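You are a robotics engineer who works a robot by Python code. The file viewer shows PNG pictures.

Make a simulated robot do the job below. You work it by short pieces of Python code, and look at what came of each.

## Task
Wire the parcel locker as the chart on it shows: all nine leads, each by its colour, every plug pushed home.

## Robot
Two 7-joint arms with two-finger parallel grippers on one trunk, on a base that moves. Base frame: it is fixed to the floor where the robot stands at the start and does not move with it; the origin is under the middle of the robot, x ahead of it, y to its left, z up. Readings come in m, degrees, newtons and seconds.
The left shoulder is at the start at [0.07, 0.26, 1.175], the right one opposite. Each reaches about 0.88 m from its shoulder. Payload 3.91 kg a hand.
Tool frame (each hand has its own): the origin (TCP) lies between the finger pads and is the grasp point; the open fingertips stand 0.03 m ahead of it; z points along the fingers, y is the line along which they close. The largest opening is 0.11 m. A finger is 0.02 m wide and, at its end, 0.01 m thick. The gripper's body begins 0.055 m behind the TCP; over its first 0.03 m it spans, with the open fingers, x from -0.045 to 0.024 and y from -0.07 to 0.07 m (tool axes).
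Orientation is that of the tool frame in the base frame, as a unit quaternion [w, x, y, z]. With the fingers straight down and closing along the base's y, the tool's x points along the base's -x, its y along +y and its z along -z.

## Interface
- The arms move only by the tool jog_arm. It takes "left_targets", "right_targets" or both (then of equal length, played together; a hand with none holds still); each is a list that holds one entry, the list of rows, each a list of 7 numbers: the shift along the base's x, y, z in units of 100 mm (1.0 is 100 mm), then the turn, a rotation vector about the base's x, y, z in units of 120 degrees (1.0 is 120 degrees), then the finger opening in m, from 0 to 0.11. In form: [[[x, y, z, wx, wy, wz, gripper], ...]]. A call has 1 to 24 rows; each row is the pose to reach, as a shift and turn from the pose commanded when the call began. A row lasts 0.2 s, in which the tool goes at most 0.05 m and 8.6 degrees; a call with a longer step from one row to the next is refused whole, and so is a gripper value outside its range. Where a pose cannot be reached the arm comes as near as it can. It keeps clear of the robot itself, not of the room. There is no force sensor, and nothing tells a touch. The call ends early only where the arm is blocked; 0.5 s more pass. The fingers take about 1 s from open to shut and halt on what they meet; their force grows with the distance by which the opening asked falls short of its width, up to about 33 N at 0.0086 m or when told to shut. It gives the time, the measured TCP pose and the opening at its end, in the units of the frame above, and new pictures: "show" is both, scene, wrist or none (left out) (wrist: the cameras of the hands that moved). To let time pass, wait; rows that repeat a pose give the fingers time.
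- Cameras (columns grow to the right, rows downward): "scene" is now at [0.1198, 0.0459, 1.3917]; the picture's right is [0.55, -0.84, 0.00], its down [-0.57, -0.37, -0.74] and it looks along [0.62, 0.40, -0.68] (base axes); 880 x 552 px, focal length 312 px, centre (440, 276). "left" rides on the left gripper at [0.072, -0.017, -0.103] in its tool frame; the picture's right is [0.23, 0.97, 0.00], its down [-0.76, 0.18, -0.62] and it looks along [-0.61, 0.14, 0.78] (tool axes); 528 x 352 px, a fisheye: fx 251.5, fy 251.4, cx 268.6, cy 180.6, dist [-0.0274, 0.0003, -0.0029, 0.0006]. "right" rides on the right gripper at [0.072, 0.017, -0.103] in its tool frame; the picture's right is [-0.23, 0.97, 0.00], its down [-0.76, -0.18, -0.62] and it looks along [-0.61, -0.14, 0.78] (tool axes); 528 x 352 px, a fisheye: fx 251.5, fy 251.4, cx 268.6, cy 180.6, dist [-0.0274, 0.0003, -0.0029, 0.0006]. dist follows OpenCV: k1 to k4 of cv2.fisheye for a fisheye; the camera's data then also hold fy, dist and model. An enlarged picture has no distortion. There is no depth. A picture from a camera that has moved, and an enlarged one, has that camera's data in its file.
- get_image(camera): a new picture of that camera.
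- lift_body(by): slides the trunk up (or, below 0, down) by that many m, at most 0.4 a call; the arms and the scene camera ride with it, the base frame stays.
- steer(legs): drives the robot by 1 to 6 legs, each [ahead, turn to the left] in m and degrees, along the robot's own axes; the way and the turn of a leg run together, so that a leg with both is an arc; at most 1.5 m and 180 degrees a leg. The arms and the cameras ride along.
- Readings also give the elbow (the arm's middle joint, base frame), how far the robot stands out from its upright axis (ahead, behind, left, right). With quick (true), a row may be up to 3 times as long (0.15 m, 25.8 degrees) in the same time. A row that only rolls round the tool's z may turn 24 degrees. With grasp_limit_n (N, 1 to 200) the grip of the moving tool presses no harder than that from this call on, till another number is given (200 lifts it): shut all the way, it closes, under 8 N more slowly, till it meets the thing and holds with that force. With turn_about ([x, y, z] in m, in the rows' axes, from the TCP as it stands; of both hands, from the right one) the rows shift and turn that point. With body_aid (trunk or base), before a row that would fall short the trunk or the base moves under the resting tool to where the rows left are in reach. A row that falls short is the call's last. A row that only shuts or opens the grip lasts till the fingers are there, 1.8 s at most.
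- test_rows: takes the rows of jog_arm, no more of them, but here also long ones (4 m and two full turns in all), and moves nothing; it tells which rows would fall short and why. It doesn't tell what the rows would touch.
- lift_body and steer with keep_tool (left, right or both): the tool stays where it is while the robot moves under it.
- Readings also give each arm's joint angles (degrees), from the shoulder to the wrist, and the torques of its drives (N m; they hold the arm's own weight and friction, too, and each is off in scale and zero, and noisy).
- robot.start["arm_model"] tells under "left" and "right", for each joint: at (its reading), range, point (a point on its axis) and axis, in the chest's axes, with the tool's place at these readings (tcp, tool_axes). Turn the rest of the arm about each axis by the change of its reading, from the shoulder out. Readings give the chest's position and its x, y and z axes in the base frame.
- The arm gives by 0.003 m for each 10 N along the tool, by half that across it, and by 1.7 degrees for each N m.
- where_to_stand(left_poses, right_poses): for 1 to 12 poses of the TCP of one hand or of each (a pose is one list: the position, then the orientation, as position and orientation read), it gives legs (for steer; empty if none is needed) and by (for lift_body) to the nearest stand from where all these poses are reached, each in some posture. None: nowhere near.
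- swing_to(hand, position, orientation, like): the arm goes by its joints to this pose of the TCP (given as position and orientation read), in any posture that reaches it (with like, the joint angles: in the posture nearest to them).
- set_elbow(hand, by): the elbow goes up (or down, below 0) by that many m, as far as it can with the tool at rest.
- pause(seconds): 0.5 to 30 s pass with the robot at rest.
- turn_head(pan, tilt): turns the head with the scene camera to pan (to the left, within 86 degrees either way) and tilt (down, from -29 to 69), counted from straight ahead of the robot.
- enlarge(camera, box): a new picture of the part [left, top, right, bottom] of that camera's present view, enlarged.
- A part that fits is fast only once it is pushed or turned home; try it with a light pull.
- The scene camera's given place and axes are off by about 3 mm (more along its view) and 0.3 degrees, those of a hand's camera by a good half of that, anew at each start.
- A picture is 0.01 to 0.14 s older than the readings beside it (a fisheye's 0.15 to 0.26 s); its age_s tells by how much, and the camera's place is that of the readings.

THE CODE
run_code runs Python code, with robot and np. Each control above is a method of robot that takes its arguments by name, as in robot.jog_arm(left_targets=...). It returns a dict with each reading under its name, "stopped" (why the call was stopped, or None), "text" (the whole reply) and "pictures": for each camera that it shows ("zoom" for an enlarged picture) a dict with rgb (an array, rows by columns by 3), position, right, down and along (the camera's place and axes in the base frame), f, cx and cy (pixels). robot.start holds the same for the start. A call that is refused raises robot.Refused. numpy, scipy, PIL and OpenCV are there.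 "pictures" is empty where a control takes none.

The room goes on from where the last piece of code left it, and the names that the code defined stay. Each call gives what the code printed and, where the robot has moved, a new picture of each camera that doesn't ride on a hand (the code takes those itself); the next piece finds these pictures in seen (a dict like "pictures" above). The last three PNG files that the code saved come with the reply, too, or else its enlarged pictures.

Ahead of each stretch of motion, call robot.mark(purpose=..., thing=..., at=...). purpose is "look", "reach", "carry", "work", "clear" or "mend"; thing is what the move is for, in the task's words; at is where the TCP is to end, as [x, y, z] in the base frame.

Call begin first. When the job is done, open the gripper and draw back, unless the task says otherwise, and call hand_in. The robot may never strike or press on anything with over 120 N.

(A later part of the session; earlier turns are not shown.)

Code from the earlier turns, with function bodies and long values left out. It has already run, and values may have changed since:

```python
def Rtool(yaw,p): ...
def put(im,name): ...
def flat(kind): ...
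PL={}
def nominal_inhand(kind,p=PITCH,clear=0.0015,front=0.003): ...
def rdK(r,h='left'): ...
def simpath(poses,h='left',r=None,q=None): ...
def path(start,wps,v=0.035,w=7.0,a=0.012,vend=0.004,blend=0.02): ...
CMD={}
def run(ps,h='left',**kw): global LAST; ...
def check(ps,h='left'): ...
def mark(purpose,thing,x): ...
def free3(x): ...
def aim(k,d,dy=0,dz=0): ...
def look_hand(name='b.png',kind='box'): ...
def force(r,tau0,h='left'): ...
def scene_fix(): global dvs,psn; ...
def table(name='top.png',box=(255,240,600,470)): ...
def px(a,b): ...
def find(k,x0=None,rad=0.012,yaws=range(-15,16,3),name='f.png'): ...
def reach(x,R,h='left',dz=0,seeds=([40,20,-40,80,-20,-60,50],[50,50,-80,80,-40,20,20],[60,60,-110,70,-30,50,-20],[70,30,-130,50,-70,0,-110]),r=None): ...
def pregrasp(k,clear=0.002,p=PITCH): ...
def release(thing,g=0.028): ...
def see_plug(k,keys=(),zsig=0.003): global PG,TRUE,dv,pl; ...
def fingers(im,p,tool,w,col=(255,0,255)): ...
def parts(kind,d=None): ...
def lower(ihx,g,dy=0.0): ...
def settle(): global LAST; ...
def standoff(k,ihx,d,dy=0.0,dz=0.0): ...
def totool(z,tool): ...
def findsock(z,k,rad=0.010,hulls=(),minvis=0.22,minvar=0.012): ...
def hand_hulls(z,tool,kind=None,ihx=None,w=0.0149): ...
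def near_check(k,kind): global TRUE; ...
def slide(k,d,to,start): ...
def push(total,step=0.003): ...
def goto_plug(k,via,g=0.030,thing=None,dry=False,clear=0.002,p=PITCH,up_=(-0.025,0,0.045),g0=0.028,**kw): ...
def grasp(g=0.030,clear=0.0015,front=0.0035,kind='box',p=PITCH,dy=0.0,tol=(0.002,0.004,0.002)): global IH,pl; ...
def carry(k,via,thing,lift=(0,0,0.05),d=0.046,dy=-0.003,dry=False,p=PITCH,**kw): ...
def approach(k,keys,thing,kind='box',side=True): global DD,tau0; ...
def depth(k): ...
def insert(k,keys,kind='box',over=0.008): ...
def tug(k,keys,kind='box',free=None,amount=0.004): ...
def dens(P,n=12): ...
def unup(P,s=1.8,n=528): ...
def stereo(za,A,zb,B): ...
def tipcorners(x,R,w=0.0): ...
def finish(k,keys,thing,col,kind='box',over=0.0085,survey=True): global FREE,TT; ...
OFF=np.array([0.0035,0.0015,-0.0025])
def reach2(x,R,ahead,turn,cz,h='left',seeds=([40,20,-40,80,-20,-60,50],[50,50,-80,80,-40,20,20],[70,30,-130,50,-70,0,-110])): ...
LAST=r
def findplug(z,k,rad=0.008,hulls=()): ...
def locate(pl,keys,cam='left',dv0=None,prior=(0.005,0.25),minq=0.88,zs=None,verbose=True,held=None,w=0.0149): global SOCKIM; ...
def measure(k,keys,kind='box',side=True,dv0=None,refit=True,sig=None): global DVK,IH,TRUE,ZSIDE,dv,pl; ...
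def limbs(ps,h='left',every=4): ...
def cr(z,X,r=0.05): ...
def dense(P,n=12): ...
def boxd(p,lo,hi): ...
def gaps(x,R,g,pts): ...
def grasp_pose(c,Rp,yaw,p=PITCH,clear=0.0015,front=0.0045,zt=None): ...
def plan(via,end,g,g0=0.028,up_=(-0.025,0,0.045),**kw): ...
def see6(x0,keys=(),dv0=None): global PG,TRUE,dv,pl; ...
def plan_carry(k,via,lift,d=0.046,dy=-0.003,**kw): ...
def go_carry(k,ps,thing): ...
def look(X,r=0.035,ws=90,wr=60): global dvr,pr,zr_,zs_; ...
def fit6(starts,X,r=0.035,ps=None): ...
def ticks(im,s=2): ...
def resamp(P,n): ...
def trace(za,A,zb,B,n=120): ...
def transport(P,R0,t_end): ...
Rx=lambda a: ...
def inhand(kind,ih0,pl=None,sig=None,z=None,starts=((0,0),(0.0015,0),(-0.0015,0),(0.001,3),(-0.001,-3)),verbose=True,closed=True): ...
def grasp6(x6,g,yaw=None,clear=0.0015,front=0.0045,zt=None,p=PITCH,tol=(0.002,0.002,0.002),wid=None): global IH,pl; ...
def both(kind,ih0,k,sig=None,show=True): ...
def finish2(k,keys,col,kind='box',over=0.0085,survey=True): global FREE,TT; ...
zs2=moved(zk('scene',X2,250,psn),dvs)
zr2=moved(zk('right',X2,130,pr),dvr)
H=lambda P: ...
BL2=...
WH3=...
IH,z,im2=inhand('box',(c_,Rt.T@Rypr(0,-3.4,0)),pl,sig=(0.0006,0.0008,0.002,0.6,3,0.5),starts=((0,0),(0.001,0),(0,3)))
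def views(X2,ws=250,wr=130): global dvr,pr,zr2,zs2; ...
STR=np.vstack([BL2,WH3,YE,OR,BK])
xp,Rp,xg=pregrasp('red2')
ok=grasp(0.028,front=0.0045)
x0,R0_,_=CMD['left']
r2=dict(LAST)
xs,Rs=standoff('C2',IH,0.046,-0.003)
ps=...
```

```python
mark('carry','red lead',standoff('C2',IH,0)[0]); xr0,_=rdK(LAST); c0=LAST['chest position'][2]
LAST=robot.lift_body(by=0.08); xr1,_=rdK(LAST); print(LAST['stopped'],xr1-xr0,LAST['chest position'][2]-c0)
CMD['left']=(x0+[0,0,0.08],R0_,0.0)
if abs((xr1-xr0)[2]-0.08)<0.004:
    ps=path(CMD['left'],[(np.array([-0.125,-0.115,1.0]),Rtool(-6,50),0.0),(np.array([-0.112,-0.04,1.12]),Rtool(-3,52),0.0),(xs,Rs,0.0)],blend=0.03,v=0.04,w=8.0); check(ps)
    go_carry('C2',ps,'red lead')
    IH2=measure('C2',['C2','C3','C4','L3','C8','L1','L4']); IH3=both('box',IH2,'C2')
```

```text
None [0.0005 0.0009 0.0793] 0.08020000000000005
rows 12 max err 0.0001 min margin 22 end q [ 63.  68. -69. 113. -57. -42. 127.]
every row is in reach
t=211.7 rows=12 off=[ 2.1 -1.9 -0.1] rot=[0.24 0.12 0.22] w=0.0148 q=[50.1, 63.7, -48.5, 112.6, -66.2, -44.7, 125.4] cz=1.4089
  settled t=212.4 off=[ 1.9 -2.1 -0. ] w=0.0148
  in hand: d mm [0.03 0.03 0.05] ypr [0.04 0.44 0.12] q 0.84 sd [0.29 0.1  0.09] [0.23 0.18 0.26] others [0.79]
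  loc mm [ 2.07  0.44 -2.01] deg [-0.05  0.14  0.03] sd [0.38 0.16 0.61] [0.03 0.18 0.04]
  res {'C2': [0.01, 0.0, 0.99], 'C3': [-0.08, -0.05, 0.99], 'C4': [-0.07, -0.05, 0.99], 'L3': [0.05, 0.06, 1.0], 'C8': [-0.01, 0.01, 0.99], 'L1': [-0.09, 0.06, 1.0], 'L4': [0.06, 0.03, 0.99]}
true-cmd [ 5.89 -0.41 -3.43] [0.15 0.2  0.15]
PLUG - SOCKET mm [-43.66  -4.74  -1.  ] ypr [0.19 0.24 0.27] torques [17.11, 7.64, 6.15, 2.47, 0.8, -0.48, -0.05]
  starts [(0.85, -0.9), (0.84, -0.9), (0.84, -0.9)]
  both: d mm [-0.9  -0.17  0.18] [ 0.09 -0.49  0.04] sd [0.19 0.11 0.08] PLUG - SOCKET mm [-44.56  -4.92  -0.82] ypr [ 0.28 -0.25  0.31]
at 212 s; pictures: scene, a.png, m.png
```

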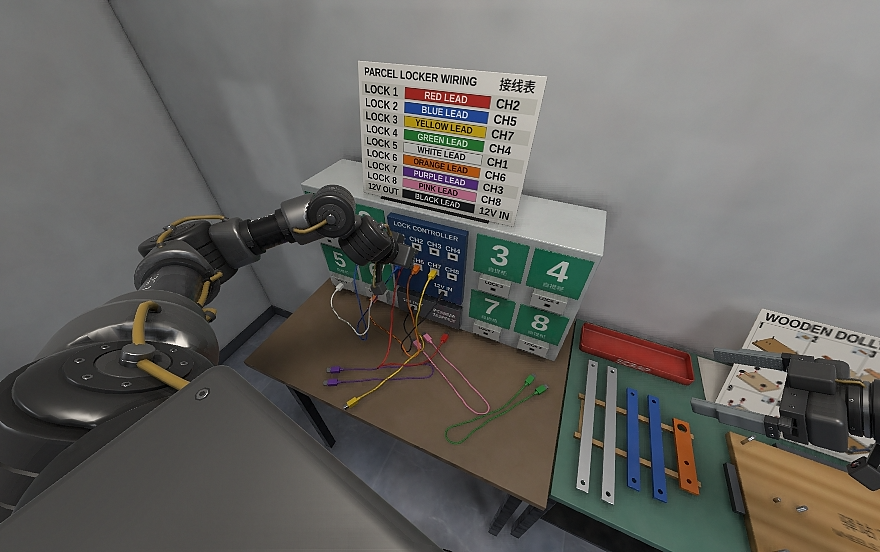

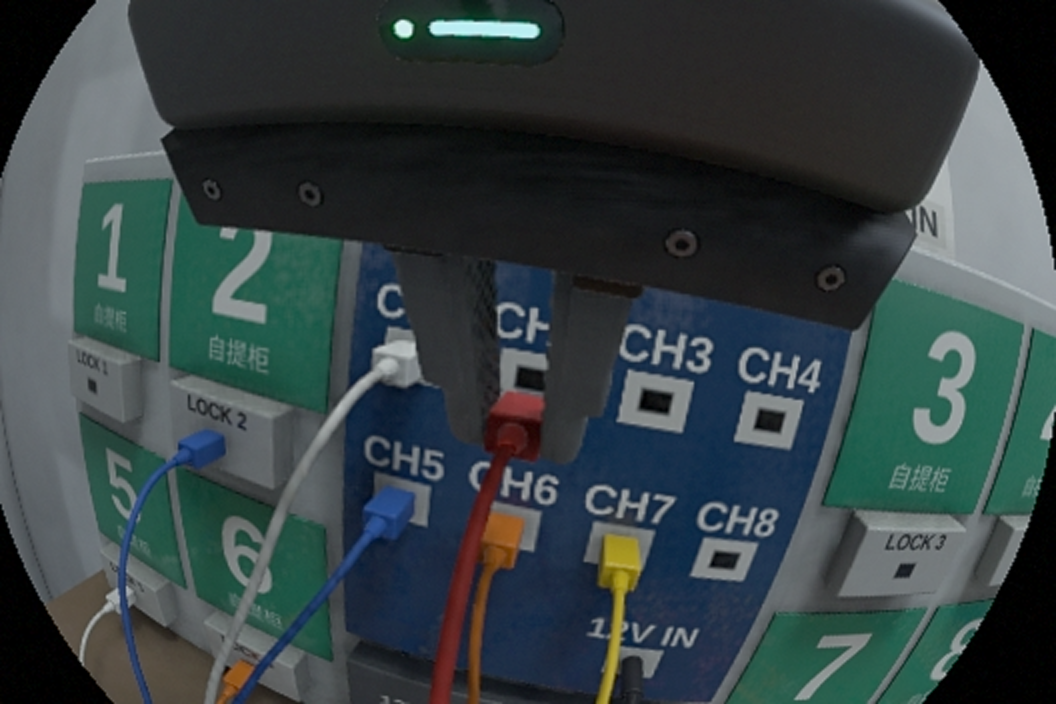

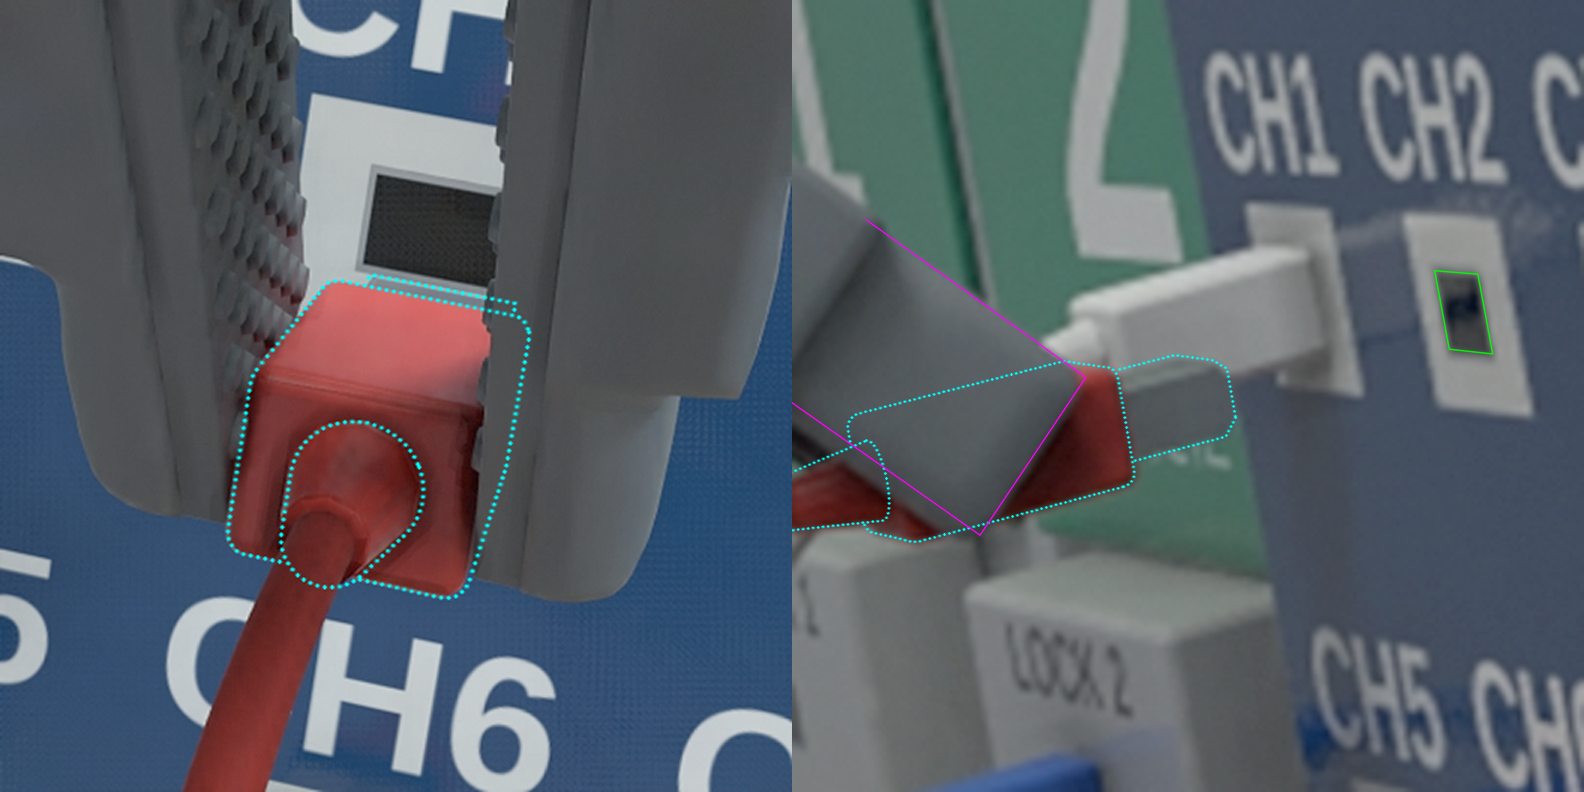

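```python
IH=IH3; table.__defaults__=('top.png',(240,270,580,512))
print(finish('C2',['C3','C4','L3','C8','L1','L4'],'red lead','red'))
```

```text
t=213.8 rows=5 off=[ 2.4 -1.7 -0.2] rot=[ 0.36 -0.13 -0.04] w=0.0148 q=[50.7, 62.0, -47.8, 106.1, -62.2, -42.8, 117.9] cz=1.4089
  settled t=214.3 off=[ 2.2 -1.6 -0.3] w=0.0148
  loc mm [ 1.21  0.61 -3.35] deg [-0.06  0.12  0.07] sd [0.45 0.21 0.53] [0.04 0.19 0.05]
  res {'C3': [0.0, -0.0, 1.0], 'C4': [-0.03, -0.02, 0.99], 'L3': [0.05, 0.07, 1.0], 'C8': [-0.02, -0.03, 0.99], 'L1': [-0.05, 0.06, 0.99]}
true-cmd [ 6.12 -0.16 -3.45] [ 0.25 -0.08 -0.06]
PLUG - SOCKET mm [-15.67   0.17   0.13] ypr [-0.21  0.28  0.1 ] torques [17.88, 7.99, 6.48, 2.76, 0.81, -0.39, -0.04]
  socket seen at [0.   0.03 0.04] match 0.99
t=216.4 rows=9 off=[-5.6 -0.9  1.1] rot=[0.24 0.74 0.23] w=0.0148 q=[53.3, 59.8, -49.3, 100.8, -62.2, -41.1, 115.7] cz=1.409
  settled t=216.9 off=[-5.5 -0.9  1.1] w=0.0148
push N [14.7  3.2 -1.1]
  loc mm [ 1.42  0.46 -2.61] deg [-0.05  0.07 -0.09] sd [0.44 0.19 0.44] [0.04 0.19 0.04]
  res {'C3': [-0.0, -0.01, 0.99], 'C4': [0.02, 0.02, 1.0], 'L3': [0.04, 0.07, 0.99], 'C8': [-0.01, -0.02, 0.99], 'L1': [0.0, 0.05, 1.0]}
true-cmd [-2.15 -0.06 -2.86] [0.18 0.84 0.02]
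PLUG - SOCKET mm [-0.11  0.16  0.13] ypr [ 0.09 -0.92 -0.07] torques [24.91, 7.5, 8.78, -0.54, 2.41, -1.98, -0.07]
t=217.8 rows=3 off=[ 7.4 -1.9 -0.8] rot=[ 0.1  -0.27  0.35] w=0.0148 q=[52.1, 60.8, -49.0, 102.9, -60.8, -42.2, 116.2] cz=1.4089
  settled t=218.3 off=[ 7.4 -1.9 -0.8] w=0.0148
push N [-2.8 -0.1 -2.3]
  loc mm [ 0.21  0.18 -2.45] deg [0.   0.08 0.08] sd [0.43 0.19 0.46] [0.04 0.19 0.04]
  res {'C3': [0.0, -0.01, 0.99], 'C4': [0.02, 0.03, 0.99], 'L3': [0.02, 0.06, 0.99], 'C8': [-0.02, -0.02, 0.99], 'L1': [-0.08, 0.07, 0.99]}
true-cmd [ 9.54 -0.12 -3.6 ] [ 0.03 -0.31  0.26]
PLUG - SOCKET mm [-0.25  0.18  0.02] ypr [ 0.32  0.23 -0.22] torques [15.46, 8.05, 4.89, 2.88, 0.05, 0.01, -0.08]
moved in the pull mm -0.14
True
at 218 s; pictures: scene, n.png, m.png, top.png
```

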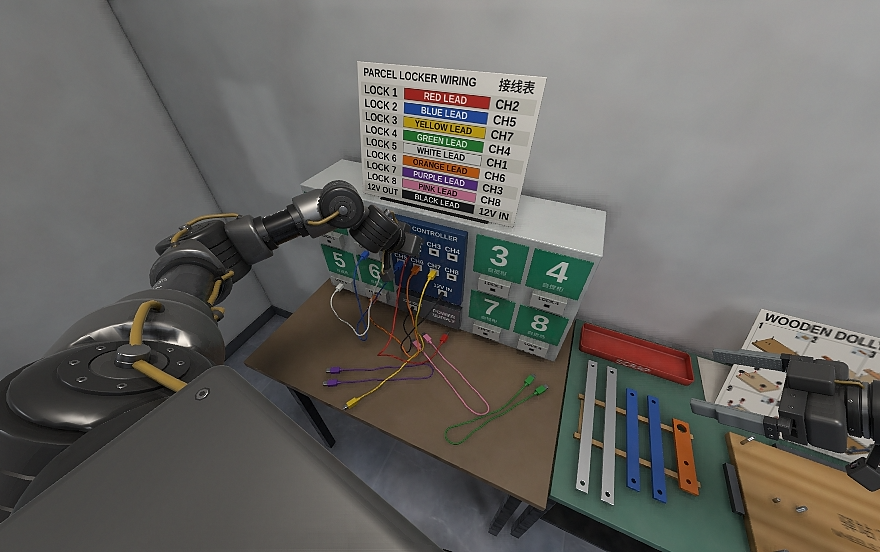

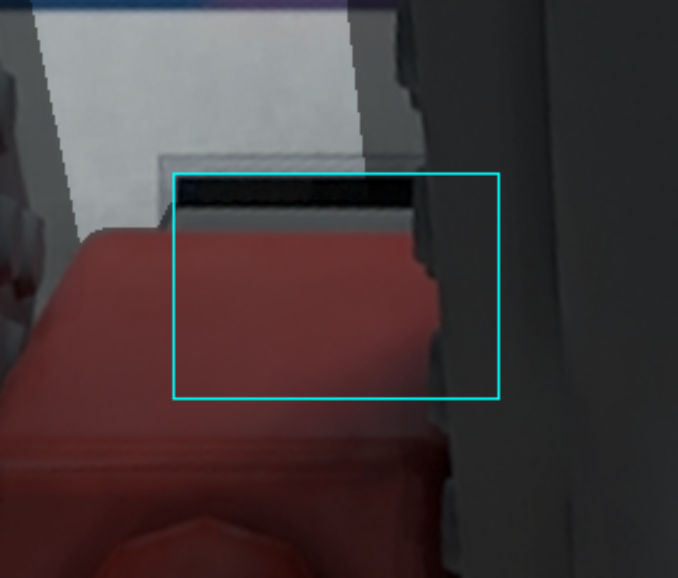

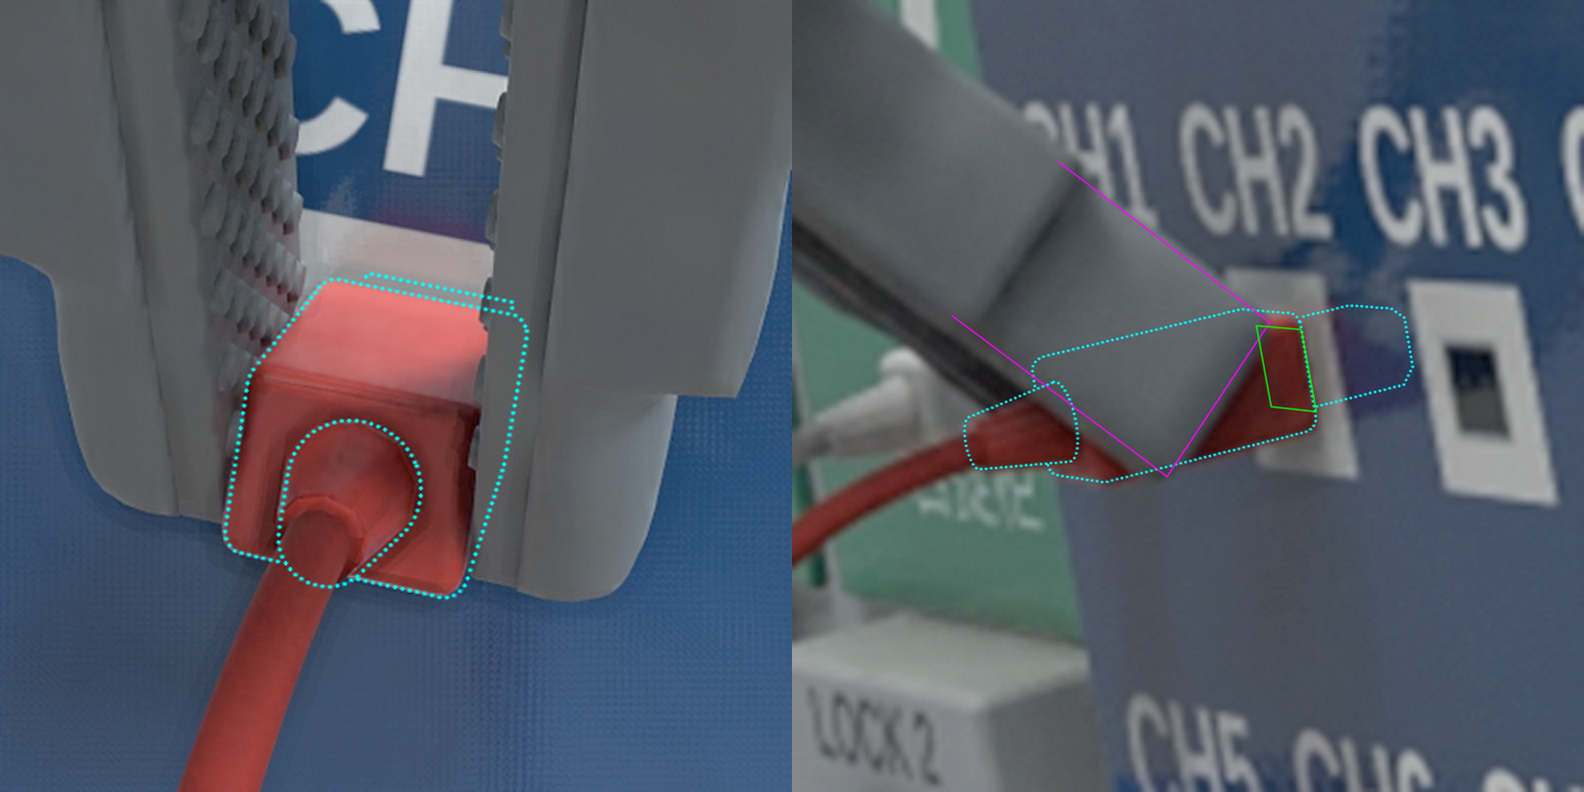

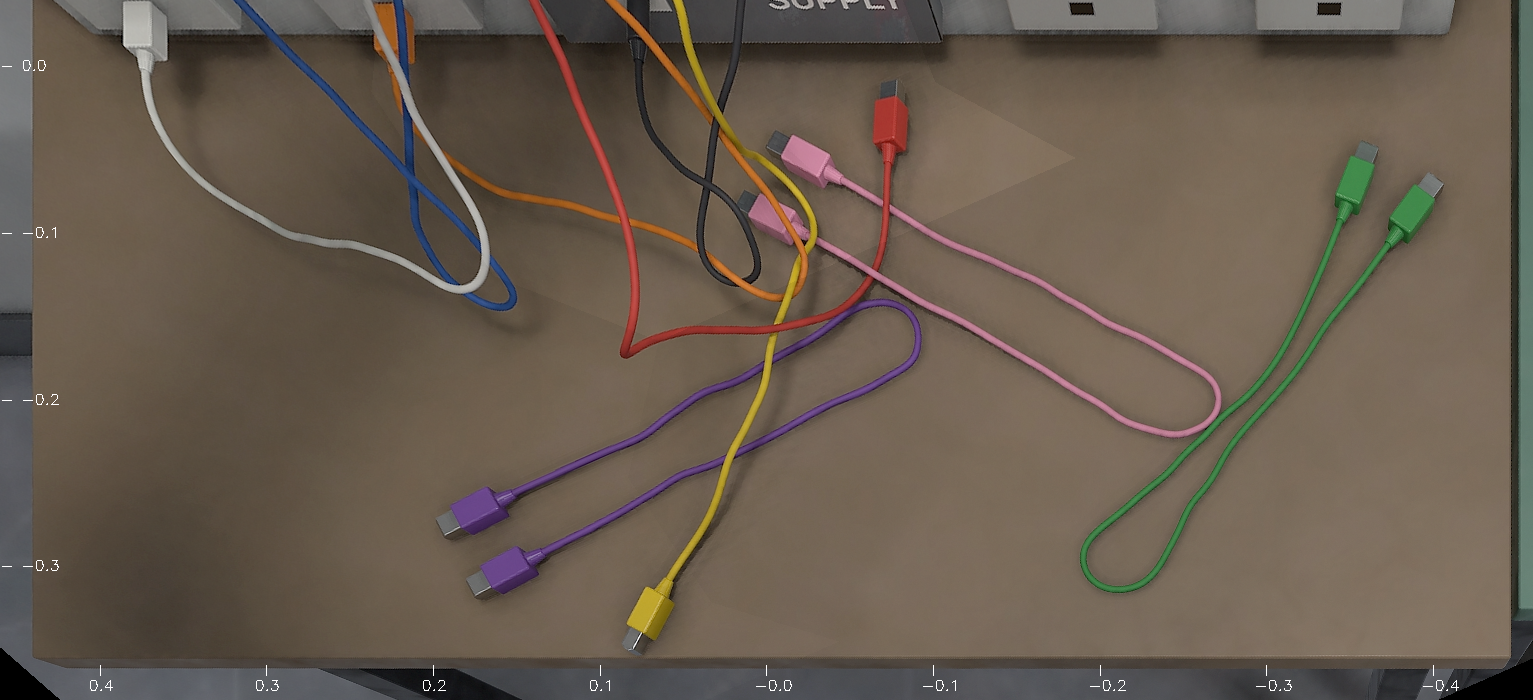

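```python
views(np.array([-0.13,-0.01,0.90]),200,125)
```

```text
at 218 s; pictures: s2.png, r2.png
```

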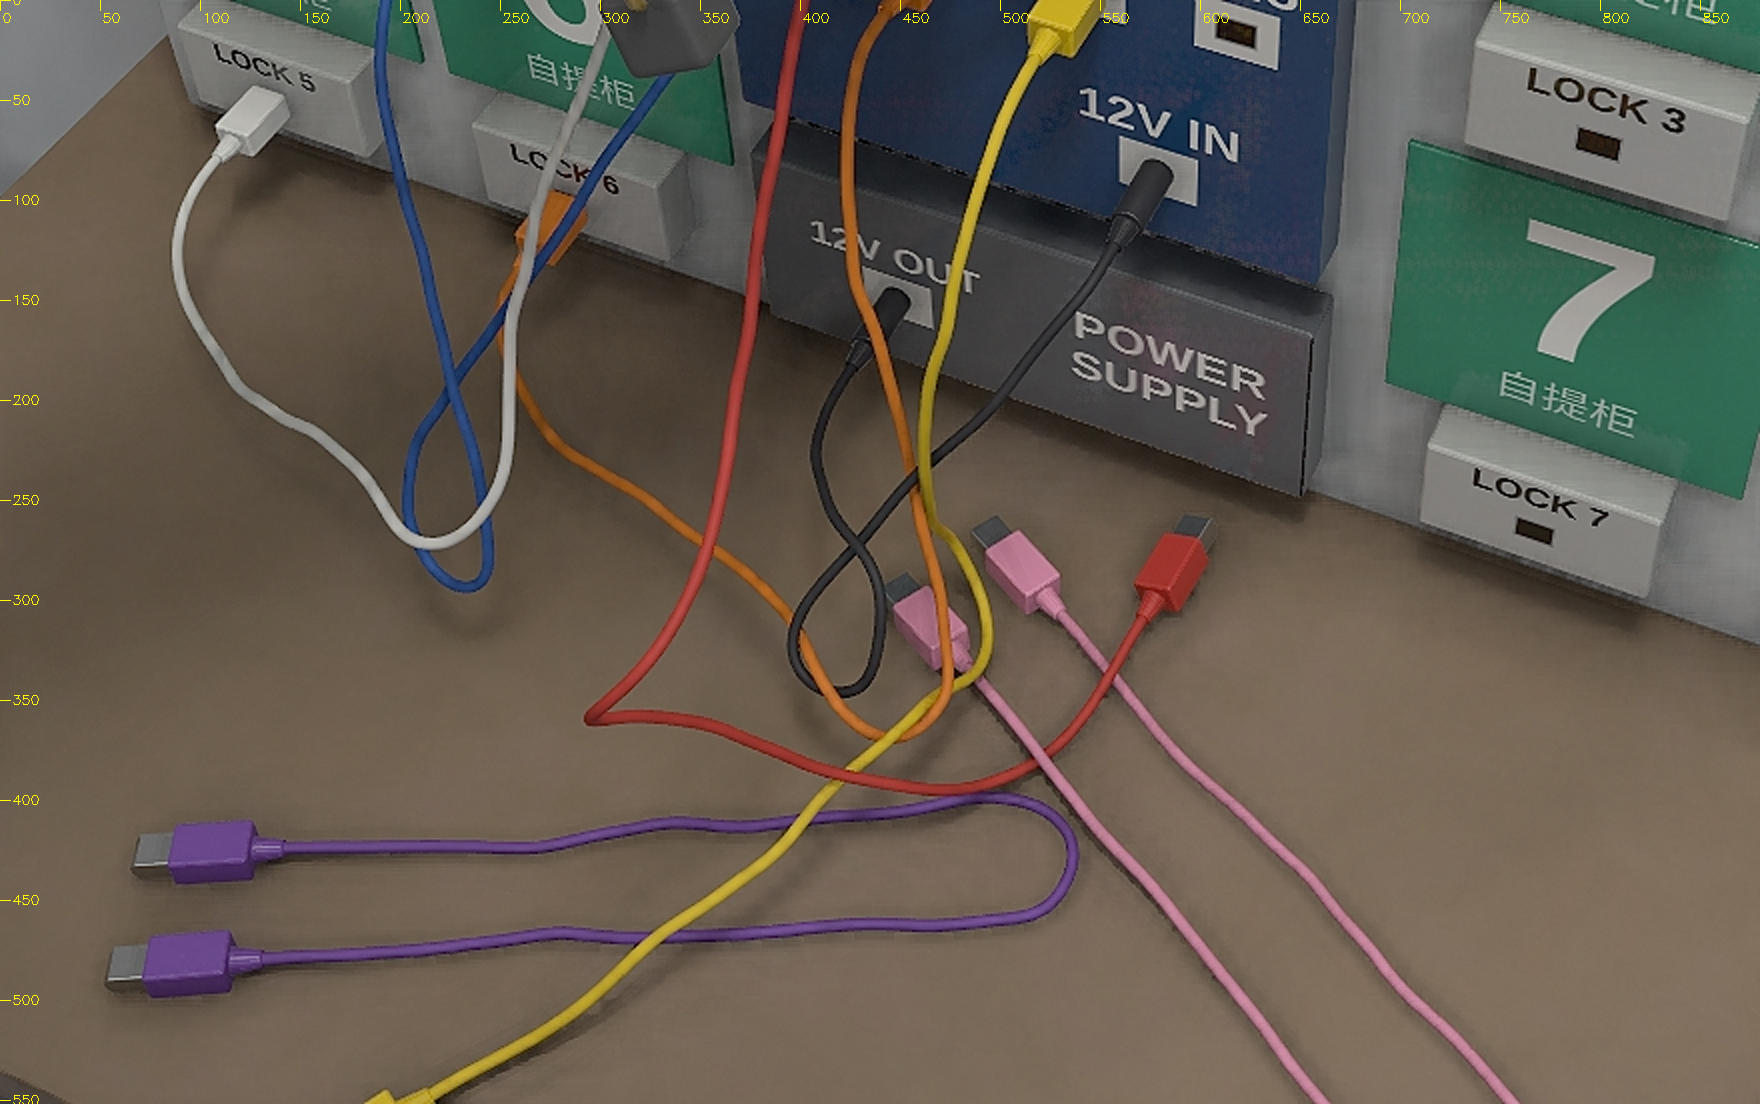

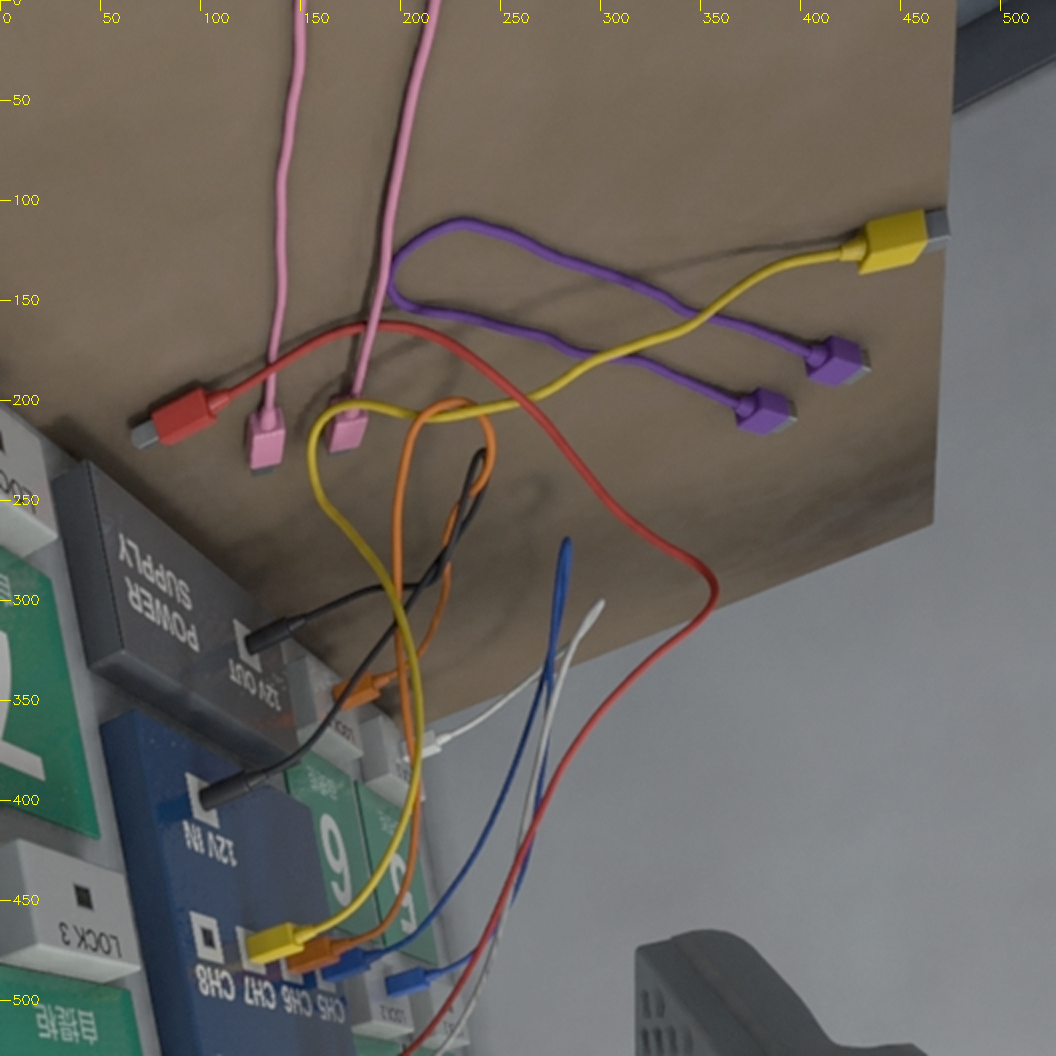

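```python
YE=trace(zs2,H([(1036,57),(1000,120),(968,210),(948,300),(930,385),(925,455),(932,520),(958,548),(982,595),(987,640),(972,677),(940,695),(895,735),(830,790),(775,855),(665,928),(575,1008),(435,1095)]),
         zr2,H([(305,937),(350,910),(390,855),(413,780),(417,700),(404,620),(375,565),(330,510),(312,465),(322,420),(350,403),(390,409),(440,418),(520,402),(600,360),(690,325),(770,268),(840,252)]))
OR=trace(zs2,H([(885,12),(857,60),(847,160),(858,280),(888,370),(913,480),(935,570),(948,670),(940,715),(900,738),(860,725),(825,680),(797,620),(750,575),(650,503),(560,450),(520,390),(500,320),(515,275)]),
         zr2,H([(350,945),(385,925),(408,880),(417,800),(408,700),(400,620),(398,520),(410,440),(430,410),(455,402),(482,420),(490,455),(480,490),(455,510),(446,550),(446,600),(425,650),(390,680)]))
RD=trace(zs2,H([(798,0),(775,150),(750,300),(730,440),(705,555),(665,640),(620,690),(592,715),(620,718),(710,725),(820,768),(940,790),(1020,772),(1080,722),(1148,612)]),
         zr2,H([(405,1053),(470,970),(530,840),(570,755),(640,670),(705,615),(712,580),(685,555),(620,510),(530,400),(450,342),(385,325),(330,335),(270,367),(232,395)]))
BK=trace(zs2,H([(1116,245),(1075,310),(1000,400),(920,478),(860,545),(810,600),(793,650),(812,685),(845,692)]),zr2,H([(272,770),(305,750),(350,690),(400,615),(440,555),(465,500),(476,460),(482,452)]),60)
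print(YE[::7].round(3)); print(OR[::9].round(3)); print(RD[::8].round(3))
put(np.hstack([find('red1',[-0.021,-0.075,0]),find('pink1'),find('pink2')]),'f.png')
for k in ('red1','pink1','pink2'):
    c,R=flat('box')(PL[k]); x,Rg=grasp_pose(c,R,PL[k][2])
    print(k,x.round(3),'Y',gaps(x,Rg,0.024,YE),'O',gaps(x,Rg,0.024,OR),'K',min(gaps(x,Rg,0.024,BK).values()),'R',gaps(x,Rg,0.024,RD))
```

```text
max epipolar miss 0.0047
max epipolar miss 0.0034
max epipolar miss 0.0349
max epipolar miss 0.0036
[[-0.036 -0.025  1.042]
 [-0.057 -0.025  1.037]
 [-0.077 -0.024  1.022]
 [-0.091 -0.024  1.003]
 [-0.101 -0.022  0.977]
 [-0.107 -0.019  0.945]
 [-0.105 -0.015  0.912]
 [-0.094 -0.009  0.876]
 [-0.077 -0.006  0.841]
 [-0.08  -0.019  0.816]
 [-0.106 -0.03   0.815]
 [-0.135 -0.029  0.833]
 [-0.164 -0.024  0.842]
 [-0.187 -0.015  0.84 ]
 [-0.211 -0.008  0.836]
 [-0.23   0.005  0.832]
 [-0.249  0.018  0.825]
 [-0.268  0.029  0.816]
 [-0.287  0.04   0.807]
 [-0.304  0.054  0.805]]
[[-0.04   0.026  1.043]
 [-0.068  0.023  1.029]
 [-0.085  0.016  1.   ]
 [-0.093  0.008  0.969]
 [-0.097 -0.002  0.939]
 [-0.102 -0.009  0.908]
 [-0.108 -0.017  0.881]
 [-0.118 -0.026  0.855]
 [-0.135 -0.033  0.837]
 [-0.157 -0.018  0.842]
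 [-0.145  0.011  0.856]
 [-0.12   0.053  0.845]
 [-0.107  0.096  0.84 ]
 [-0.094  0.143  0.834]
 [-0.072  0.178  0.845]]
[[-0.083  0.027  1.087]
 [-0.087  0.026  1.084]
 [-0.106  0.022  1.066]
 [-0.123  0.02   1.045]
 [-0.14   0.018  1.022]
 [-0.157  0.015  1.   ]
 [-0.177  0.01   0.981]
 [-0.2    0.007  0.968]
 [-0.225  0.008  0.96 ]
 [-0.234  0.025  0.932]
 [-0.213  0.024  0.9  ]
 [-0.201  0.001  0.888]
 [-0.189 -0.021  0.866]
 [-0.171 -0.025  0.833]
 [-0.15  -0.045  0.813]
 [-0.122 -0.064  0.804]
 [-0.09  -0.071  0.803]
 [-0.061 -0.074  0.809]]
red1 [-0.0221 -0.075  -3.8386] 0.34
pink1 [-0.0854  0.0061 62.5076] 0.72
pink2 [-0.0507 -0.0134 61.7914] 0.86
red1 [-0.054 -0.073  0.828] Y {'finger': 31, 'rail': 0, 'body': 12, 'cam': 41} O {'finger': 27, 'rail': 0, 'body': 12, 'cam': 46} K 8 R {'finger': 13, 'rail': 50, 'body': 29, 'cam': 32}
pink1 [-0.1   -0.022  0.828] Y {'finger': 0, 'rail': 10, 'body': 25, 'cam': 99} O {'finger': 0, 'rail': 11, 'body': 37, 'cam': 94} K 12 R {'finger': 31, 'rail': 15, 'body': 47, 'cam': 80}
pink2 [-0.066 -0.042  0.828] Y {'finger': 0, 'rail': 11, 'body': 39, 'cam': 117} O {'finger': 25, 'rail': 12, 'body': 47, 'cam': 114} K 13 R {'finger': 23, 'rail': 44, 'body': 76, 'cam': 90}
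at 218 s; pictures: f.png
```

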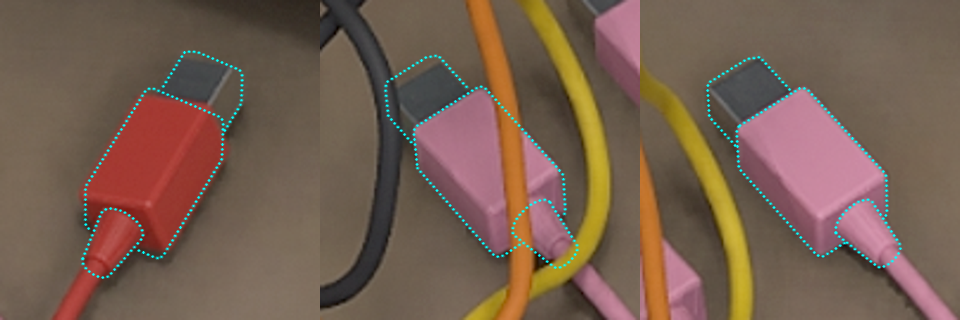

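```python
STR=np.vstack([BL2,WH3,YE,OR,BK,RD])
PP=38; c,R=flat('box')(PL['pink1']); xg,Rg=grasp_pose(c,R,PL['pink1'][2],p=PP); ax=R[:,0]
OFF=np.array([0.0045,0.0,-0.003])
xp=xg-ax*0.062+[0,0,0.014]-OFF
ps=plan([((-0.11,-0.11,1.12),12,50),((-0.16,-0.14,0.95),48,42)],(xp,Rg),0.025,g0=0.028)
for x,R_,g in ps: print(x,gaps(x+OFF,R_,g,STR))
o=simpath([(x,R_) for x,R_,g in ps]+[(xg,Rg)]); print([round(m) for q,e,m in o],o[-1][0].round())
```

```text
rows 17 max err 0.1135 min margin 1 end q [ 28.  23. -50.  72. -18. -89. 128.]
left hand would fall short: row 6, 7, 8, 9, 10, 11, 12, 13, 14, 15, 16, 17 (row 6: joint 5, 7 at its end (1 is at the shoulder); short by 0.024 m and 2.0 degrees; another posture of the arm reaches the last pose; with body_aid the robot looks for a place from which the rows are in reach)
shoulder [-0.6  -0.08  1.41] elbow end [-0.4   0.02  1.1 ] max x -0.26 wrist end [-0.19 -0.18  1.  ] max x -0.17
[-0.0453  0.0271  1.1447] {'finger': 47, 'rail': 73, 'body': 100, 'cam': 99}
[-0.055   0.0267  1.1619] {'finger': 51, 'rail': 92, 'body': 119, 'cam': 118}
[-0.0683  0.0169  1.1756] {'finger': 61, 'rail': 111, 'body': 137, 'cam': 138}
[-0.0798 -0.0154  1.1631] {'finger': 51, 'rail': 107, 'body': 135, 'cam': 144}
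[-0.0908 -0.0498  1.1475] {'finger': 56, 'rail': 104, 'body': 138, 'cam': 158}
[-0.1018 -0.0841  1.1317] {'finger': 76, 'rail': 114, 'body': 150, 'cam': 180}
[-0.1127 -0.11    1.1097] {'finger': 80, 'rail': 128, 'body': 161, 'cam': 201}
[-0.1233 -0.118   1.0746] {'finger': 72, 'rail': 124, 'body': 161, 'cam': 205}
[-0.134  -0.1244  1.0383] {'finger': 70, 'rail': 121, 'body': 161, 'cam': 209}
[-0.1447 -0.1308  1.002 ] {'finger': 78, 'rail': 122, 'body': 161, 'cam': 217}
[-0.1549 -0.1366  0.9658] {'finger': 90, 'rail': 121, 'body': 158, 'cam': 225}
[-0.1549 -0.1283  0.9314] {'finger': 88, 'rail': 105, 'body': 142, 'cam': 215}
[-0.147  -0.1096  0.9006] {'finger': 60, 'rail': 84, 'body': 117, 'cam': 192}
[-0.1408 -0.0949  0.8767] {'finger': 33, 'rail': 76, 'body': 99, 'cam': 174}
[-0.1363 -0.0845  0.8597] {'finger': 16, 'rail': 68, 'body': 86, 'cam': 156}
[-0.1336 -0.0782  0.8496] {'finger': 9, 'rail': 58, 'body': 79, 'cam': 146}
[-0.1328 -0.0762  0.8463] {'finger': 6, 'rail': 54, 'body': 76, 'cam': 142}
[24, 21, 18, 14, 7, 1, 1, 1, 5, 4, 4, 9, 15, 20, 24, 25, 26, 36] [ 30.  25. -49.  62. -12. -79. 120.]
at 218 s; pictures: scene
```

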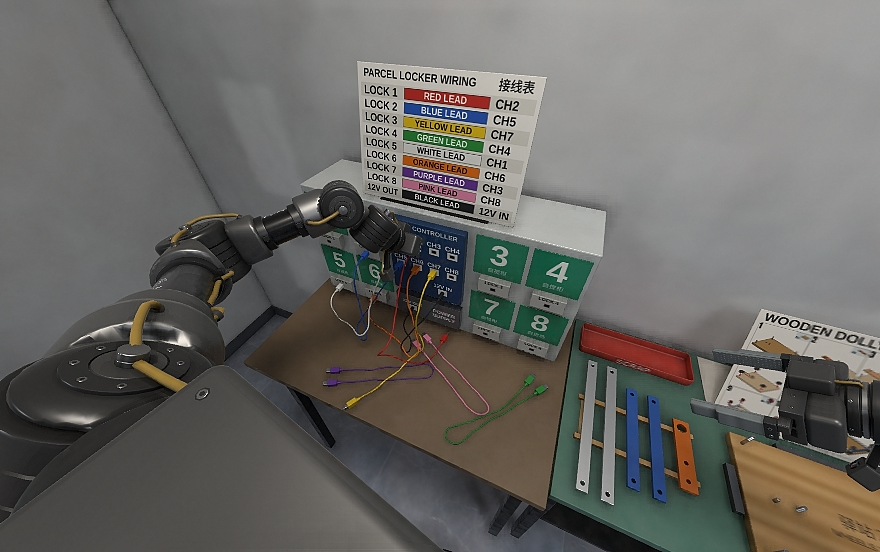

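```python
for via in ([((-0.10,-0.10,1.09),-15,55),((-0.135,-0.135,0.94),12,46)],[((-0.10,-0.10,1.09),-20,55),((-0.135,-0.13,0.92),15,44)],[((-0.10,-0.10,1.08),-10,55),((-0.135,-0.13,0.93),25,46)]):
    ps=plan(via,(xp,Rg),0.025,g0=0.028,up_=np.array([-0.03,0,0.035]))
    print([min(gaps(x+OFF,R_,g,STR).values()) for x,R_,g in ps])
    o=simpath([(x,R_) for x,R_,g in ps]+[(xg,Rg)]); print([round(m) for q,e,m in o],o[-1][0].round())
```

```text
rows 20 max err 0.0001 min margin 22 end q [ 26.  22. -54.  72.  19. -89.  97.]
every row is in reach
shoulder [-0.6  -0.08  1.41] elbow end [-0.41  0.01  1.09] max x -0.38 wrist end [-0.19 -0.18  1.  ] max x -0.18
[45, 46, 53, 40, 49, 48, 57, 61, 58, 59, 70, 70, 62, 49, 36, 22, 14, 11, 7, 6]
[24, 22, 24, 27, 25, 25, 26, 28, 32, 37, 39, 35, 32, 30, 28, 27, 26, 26, 26, 26, 36] [ 26.  21. -46.  62.  16. -79.  92.]
rows 20 max err 0.0001 min margin 22 end q [ 26.  22. -54.  72.  19. -89.  97.]
every row is in reach
shoulder [-0.6  -0.08  1.41] elbow end [-0.41  0.01  1.09] max x -0.38 wrist end [-0.19 -0.18  1.  ] max x -0.18
[45, 46, 53, 40, 51, 49, 58, 60, 53, 52, 67, 73, 59, 46, 33, 21, 13, 11, 7, 6]
[24, 22, 24, 27, 26, 26, 27, 29, 32, 37, 42, 38, 34, 31, 29, 27, 26, 26, 26, 26, 36] [ 26.  21. -46.  62.  16. -79.  92.]
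rows 19 max err 0.0001 min margin 22 end q [ 26.  22. -54.  72.  19. -89.  97.]
every row is in reach
shoulder [-0.6  -0.08  1.41] elbow end [-0.41  0.01  1.09] max x -0.37 wrist end [-0.19 -0.18  1.  ] max x -0.18
[45, 46, 52, 37, 45, 41, 52, 56, 54, 51, 61, 70, 59, 43, 28, 16, 11, 7, 6]
[24, 22, 23, 27, 26, 25, 26, 28, 32, 36, 31, 28, 27, 26, 25, 25, 26, 26, 26, 36] [ 26.  21. -46.  62.  16. -79.  92.]
at 218 s; pictures: scene
```

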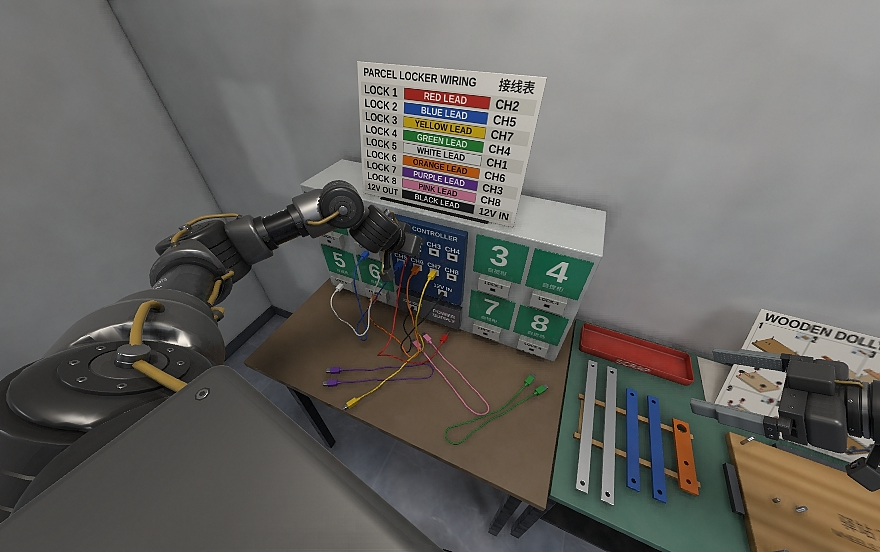

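```python
X=np.array([-0.034,-0.075,0.806]); look(X); R1=fit6([[-0.022,-0.075,0.806,-1,0,r] for r in (-30,30,-60,60)],X)
release('red lead')
ps=plan(via,(xp,Rg),0.025,g0=0.028,up_=np.array([-0.03,0,0.035])); mark('reach','pink lead',xg); run(ps); settle(); zg=see_plug('pink1',keys=['L6','OUT'])
```

```text
[ -0.0235  -0.0754   0.8065  -3.2227  -0.0776 -21.2302] 1.0
[-0.0233 -0.0756  0.8066 -3.7533  0.36   54.2741] 0.8
[ -0.0237  -0.0755   0.8058  -2.9486  -3.1735 -36.6496] 0.43
[-0.0233 -0.0756  0.8066 -3.882   0.6793 54.5006] 0.8
t=219.2 rows=1 off=[ 2.2 -0.3 -1.5] rot=[ 0.32  0.22 -0.08] w=0.0277 q=[52.1, 61.0, -49.0, 103.0, -61.2, -41.7, 116.1] cz=1.4091
rows 19 max err 0.0001 min margin 23 end q [ 26.  22. -54.  71.  19. -89.  97.]
every row is in reach
shoulder [-0.6  -0.08  1.41] elbow end [-0.41  0.01  1.09] max x -0.37 wrist end [-0.19 -0.18  1.  ] max x -0.18
t=223.3 rows=19 off=[ 1.4 -0.3 -0.7] rot=[-0.11  0.12 -0.03] w=0.0248 q=[26.0, 20.1, -55.1, 69.6, 28.5, -88.6, 88.4] cz=1.4087
  settled t=223.8 off=[ 1.4 -0.5 -0.6] w=0.0248
  skip L6 0.33
  skip OUT 0
  loc mm [0. 0. 0.] deg [0. 0. 0.] sd [5. 5. 5.] [0.25 0.25 0.25]
  res {}
pink1 [-0.0787  0.0255  0.8006 58.97  ] q 0.6 sd [0.0004 0.0008 0.0003] scene [-0.0854  0.0061 62.5076] | free [-0.081   0.0205  0.8022 60.0371 -1.726  -0.5508] 0.77
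at 224 s; pictures: scene, k.png, f.png, g.png
```

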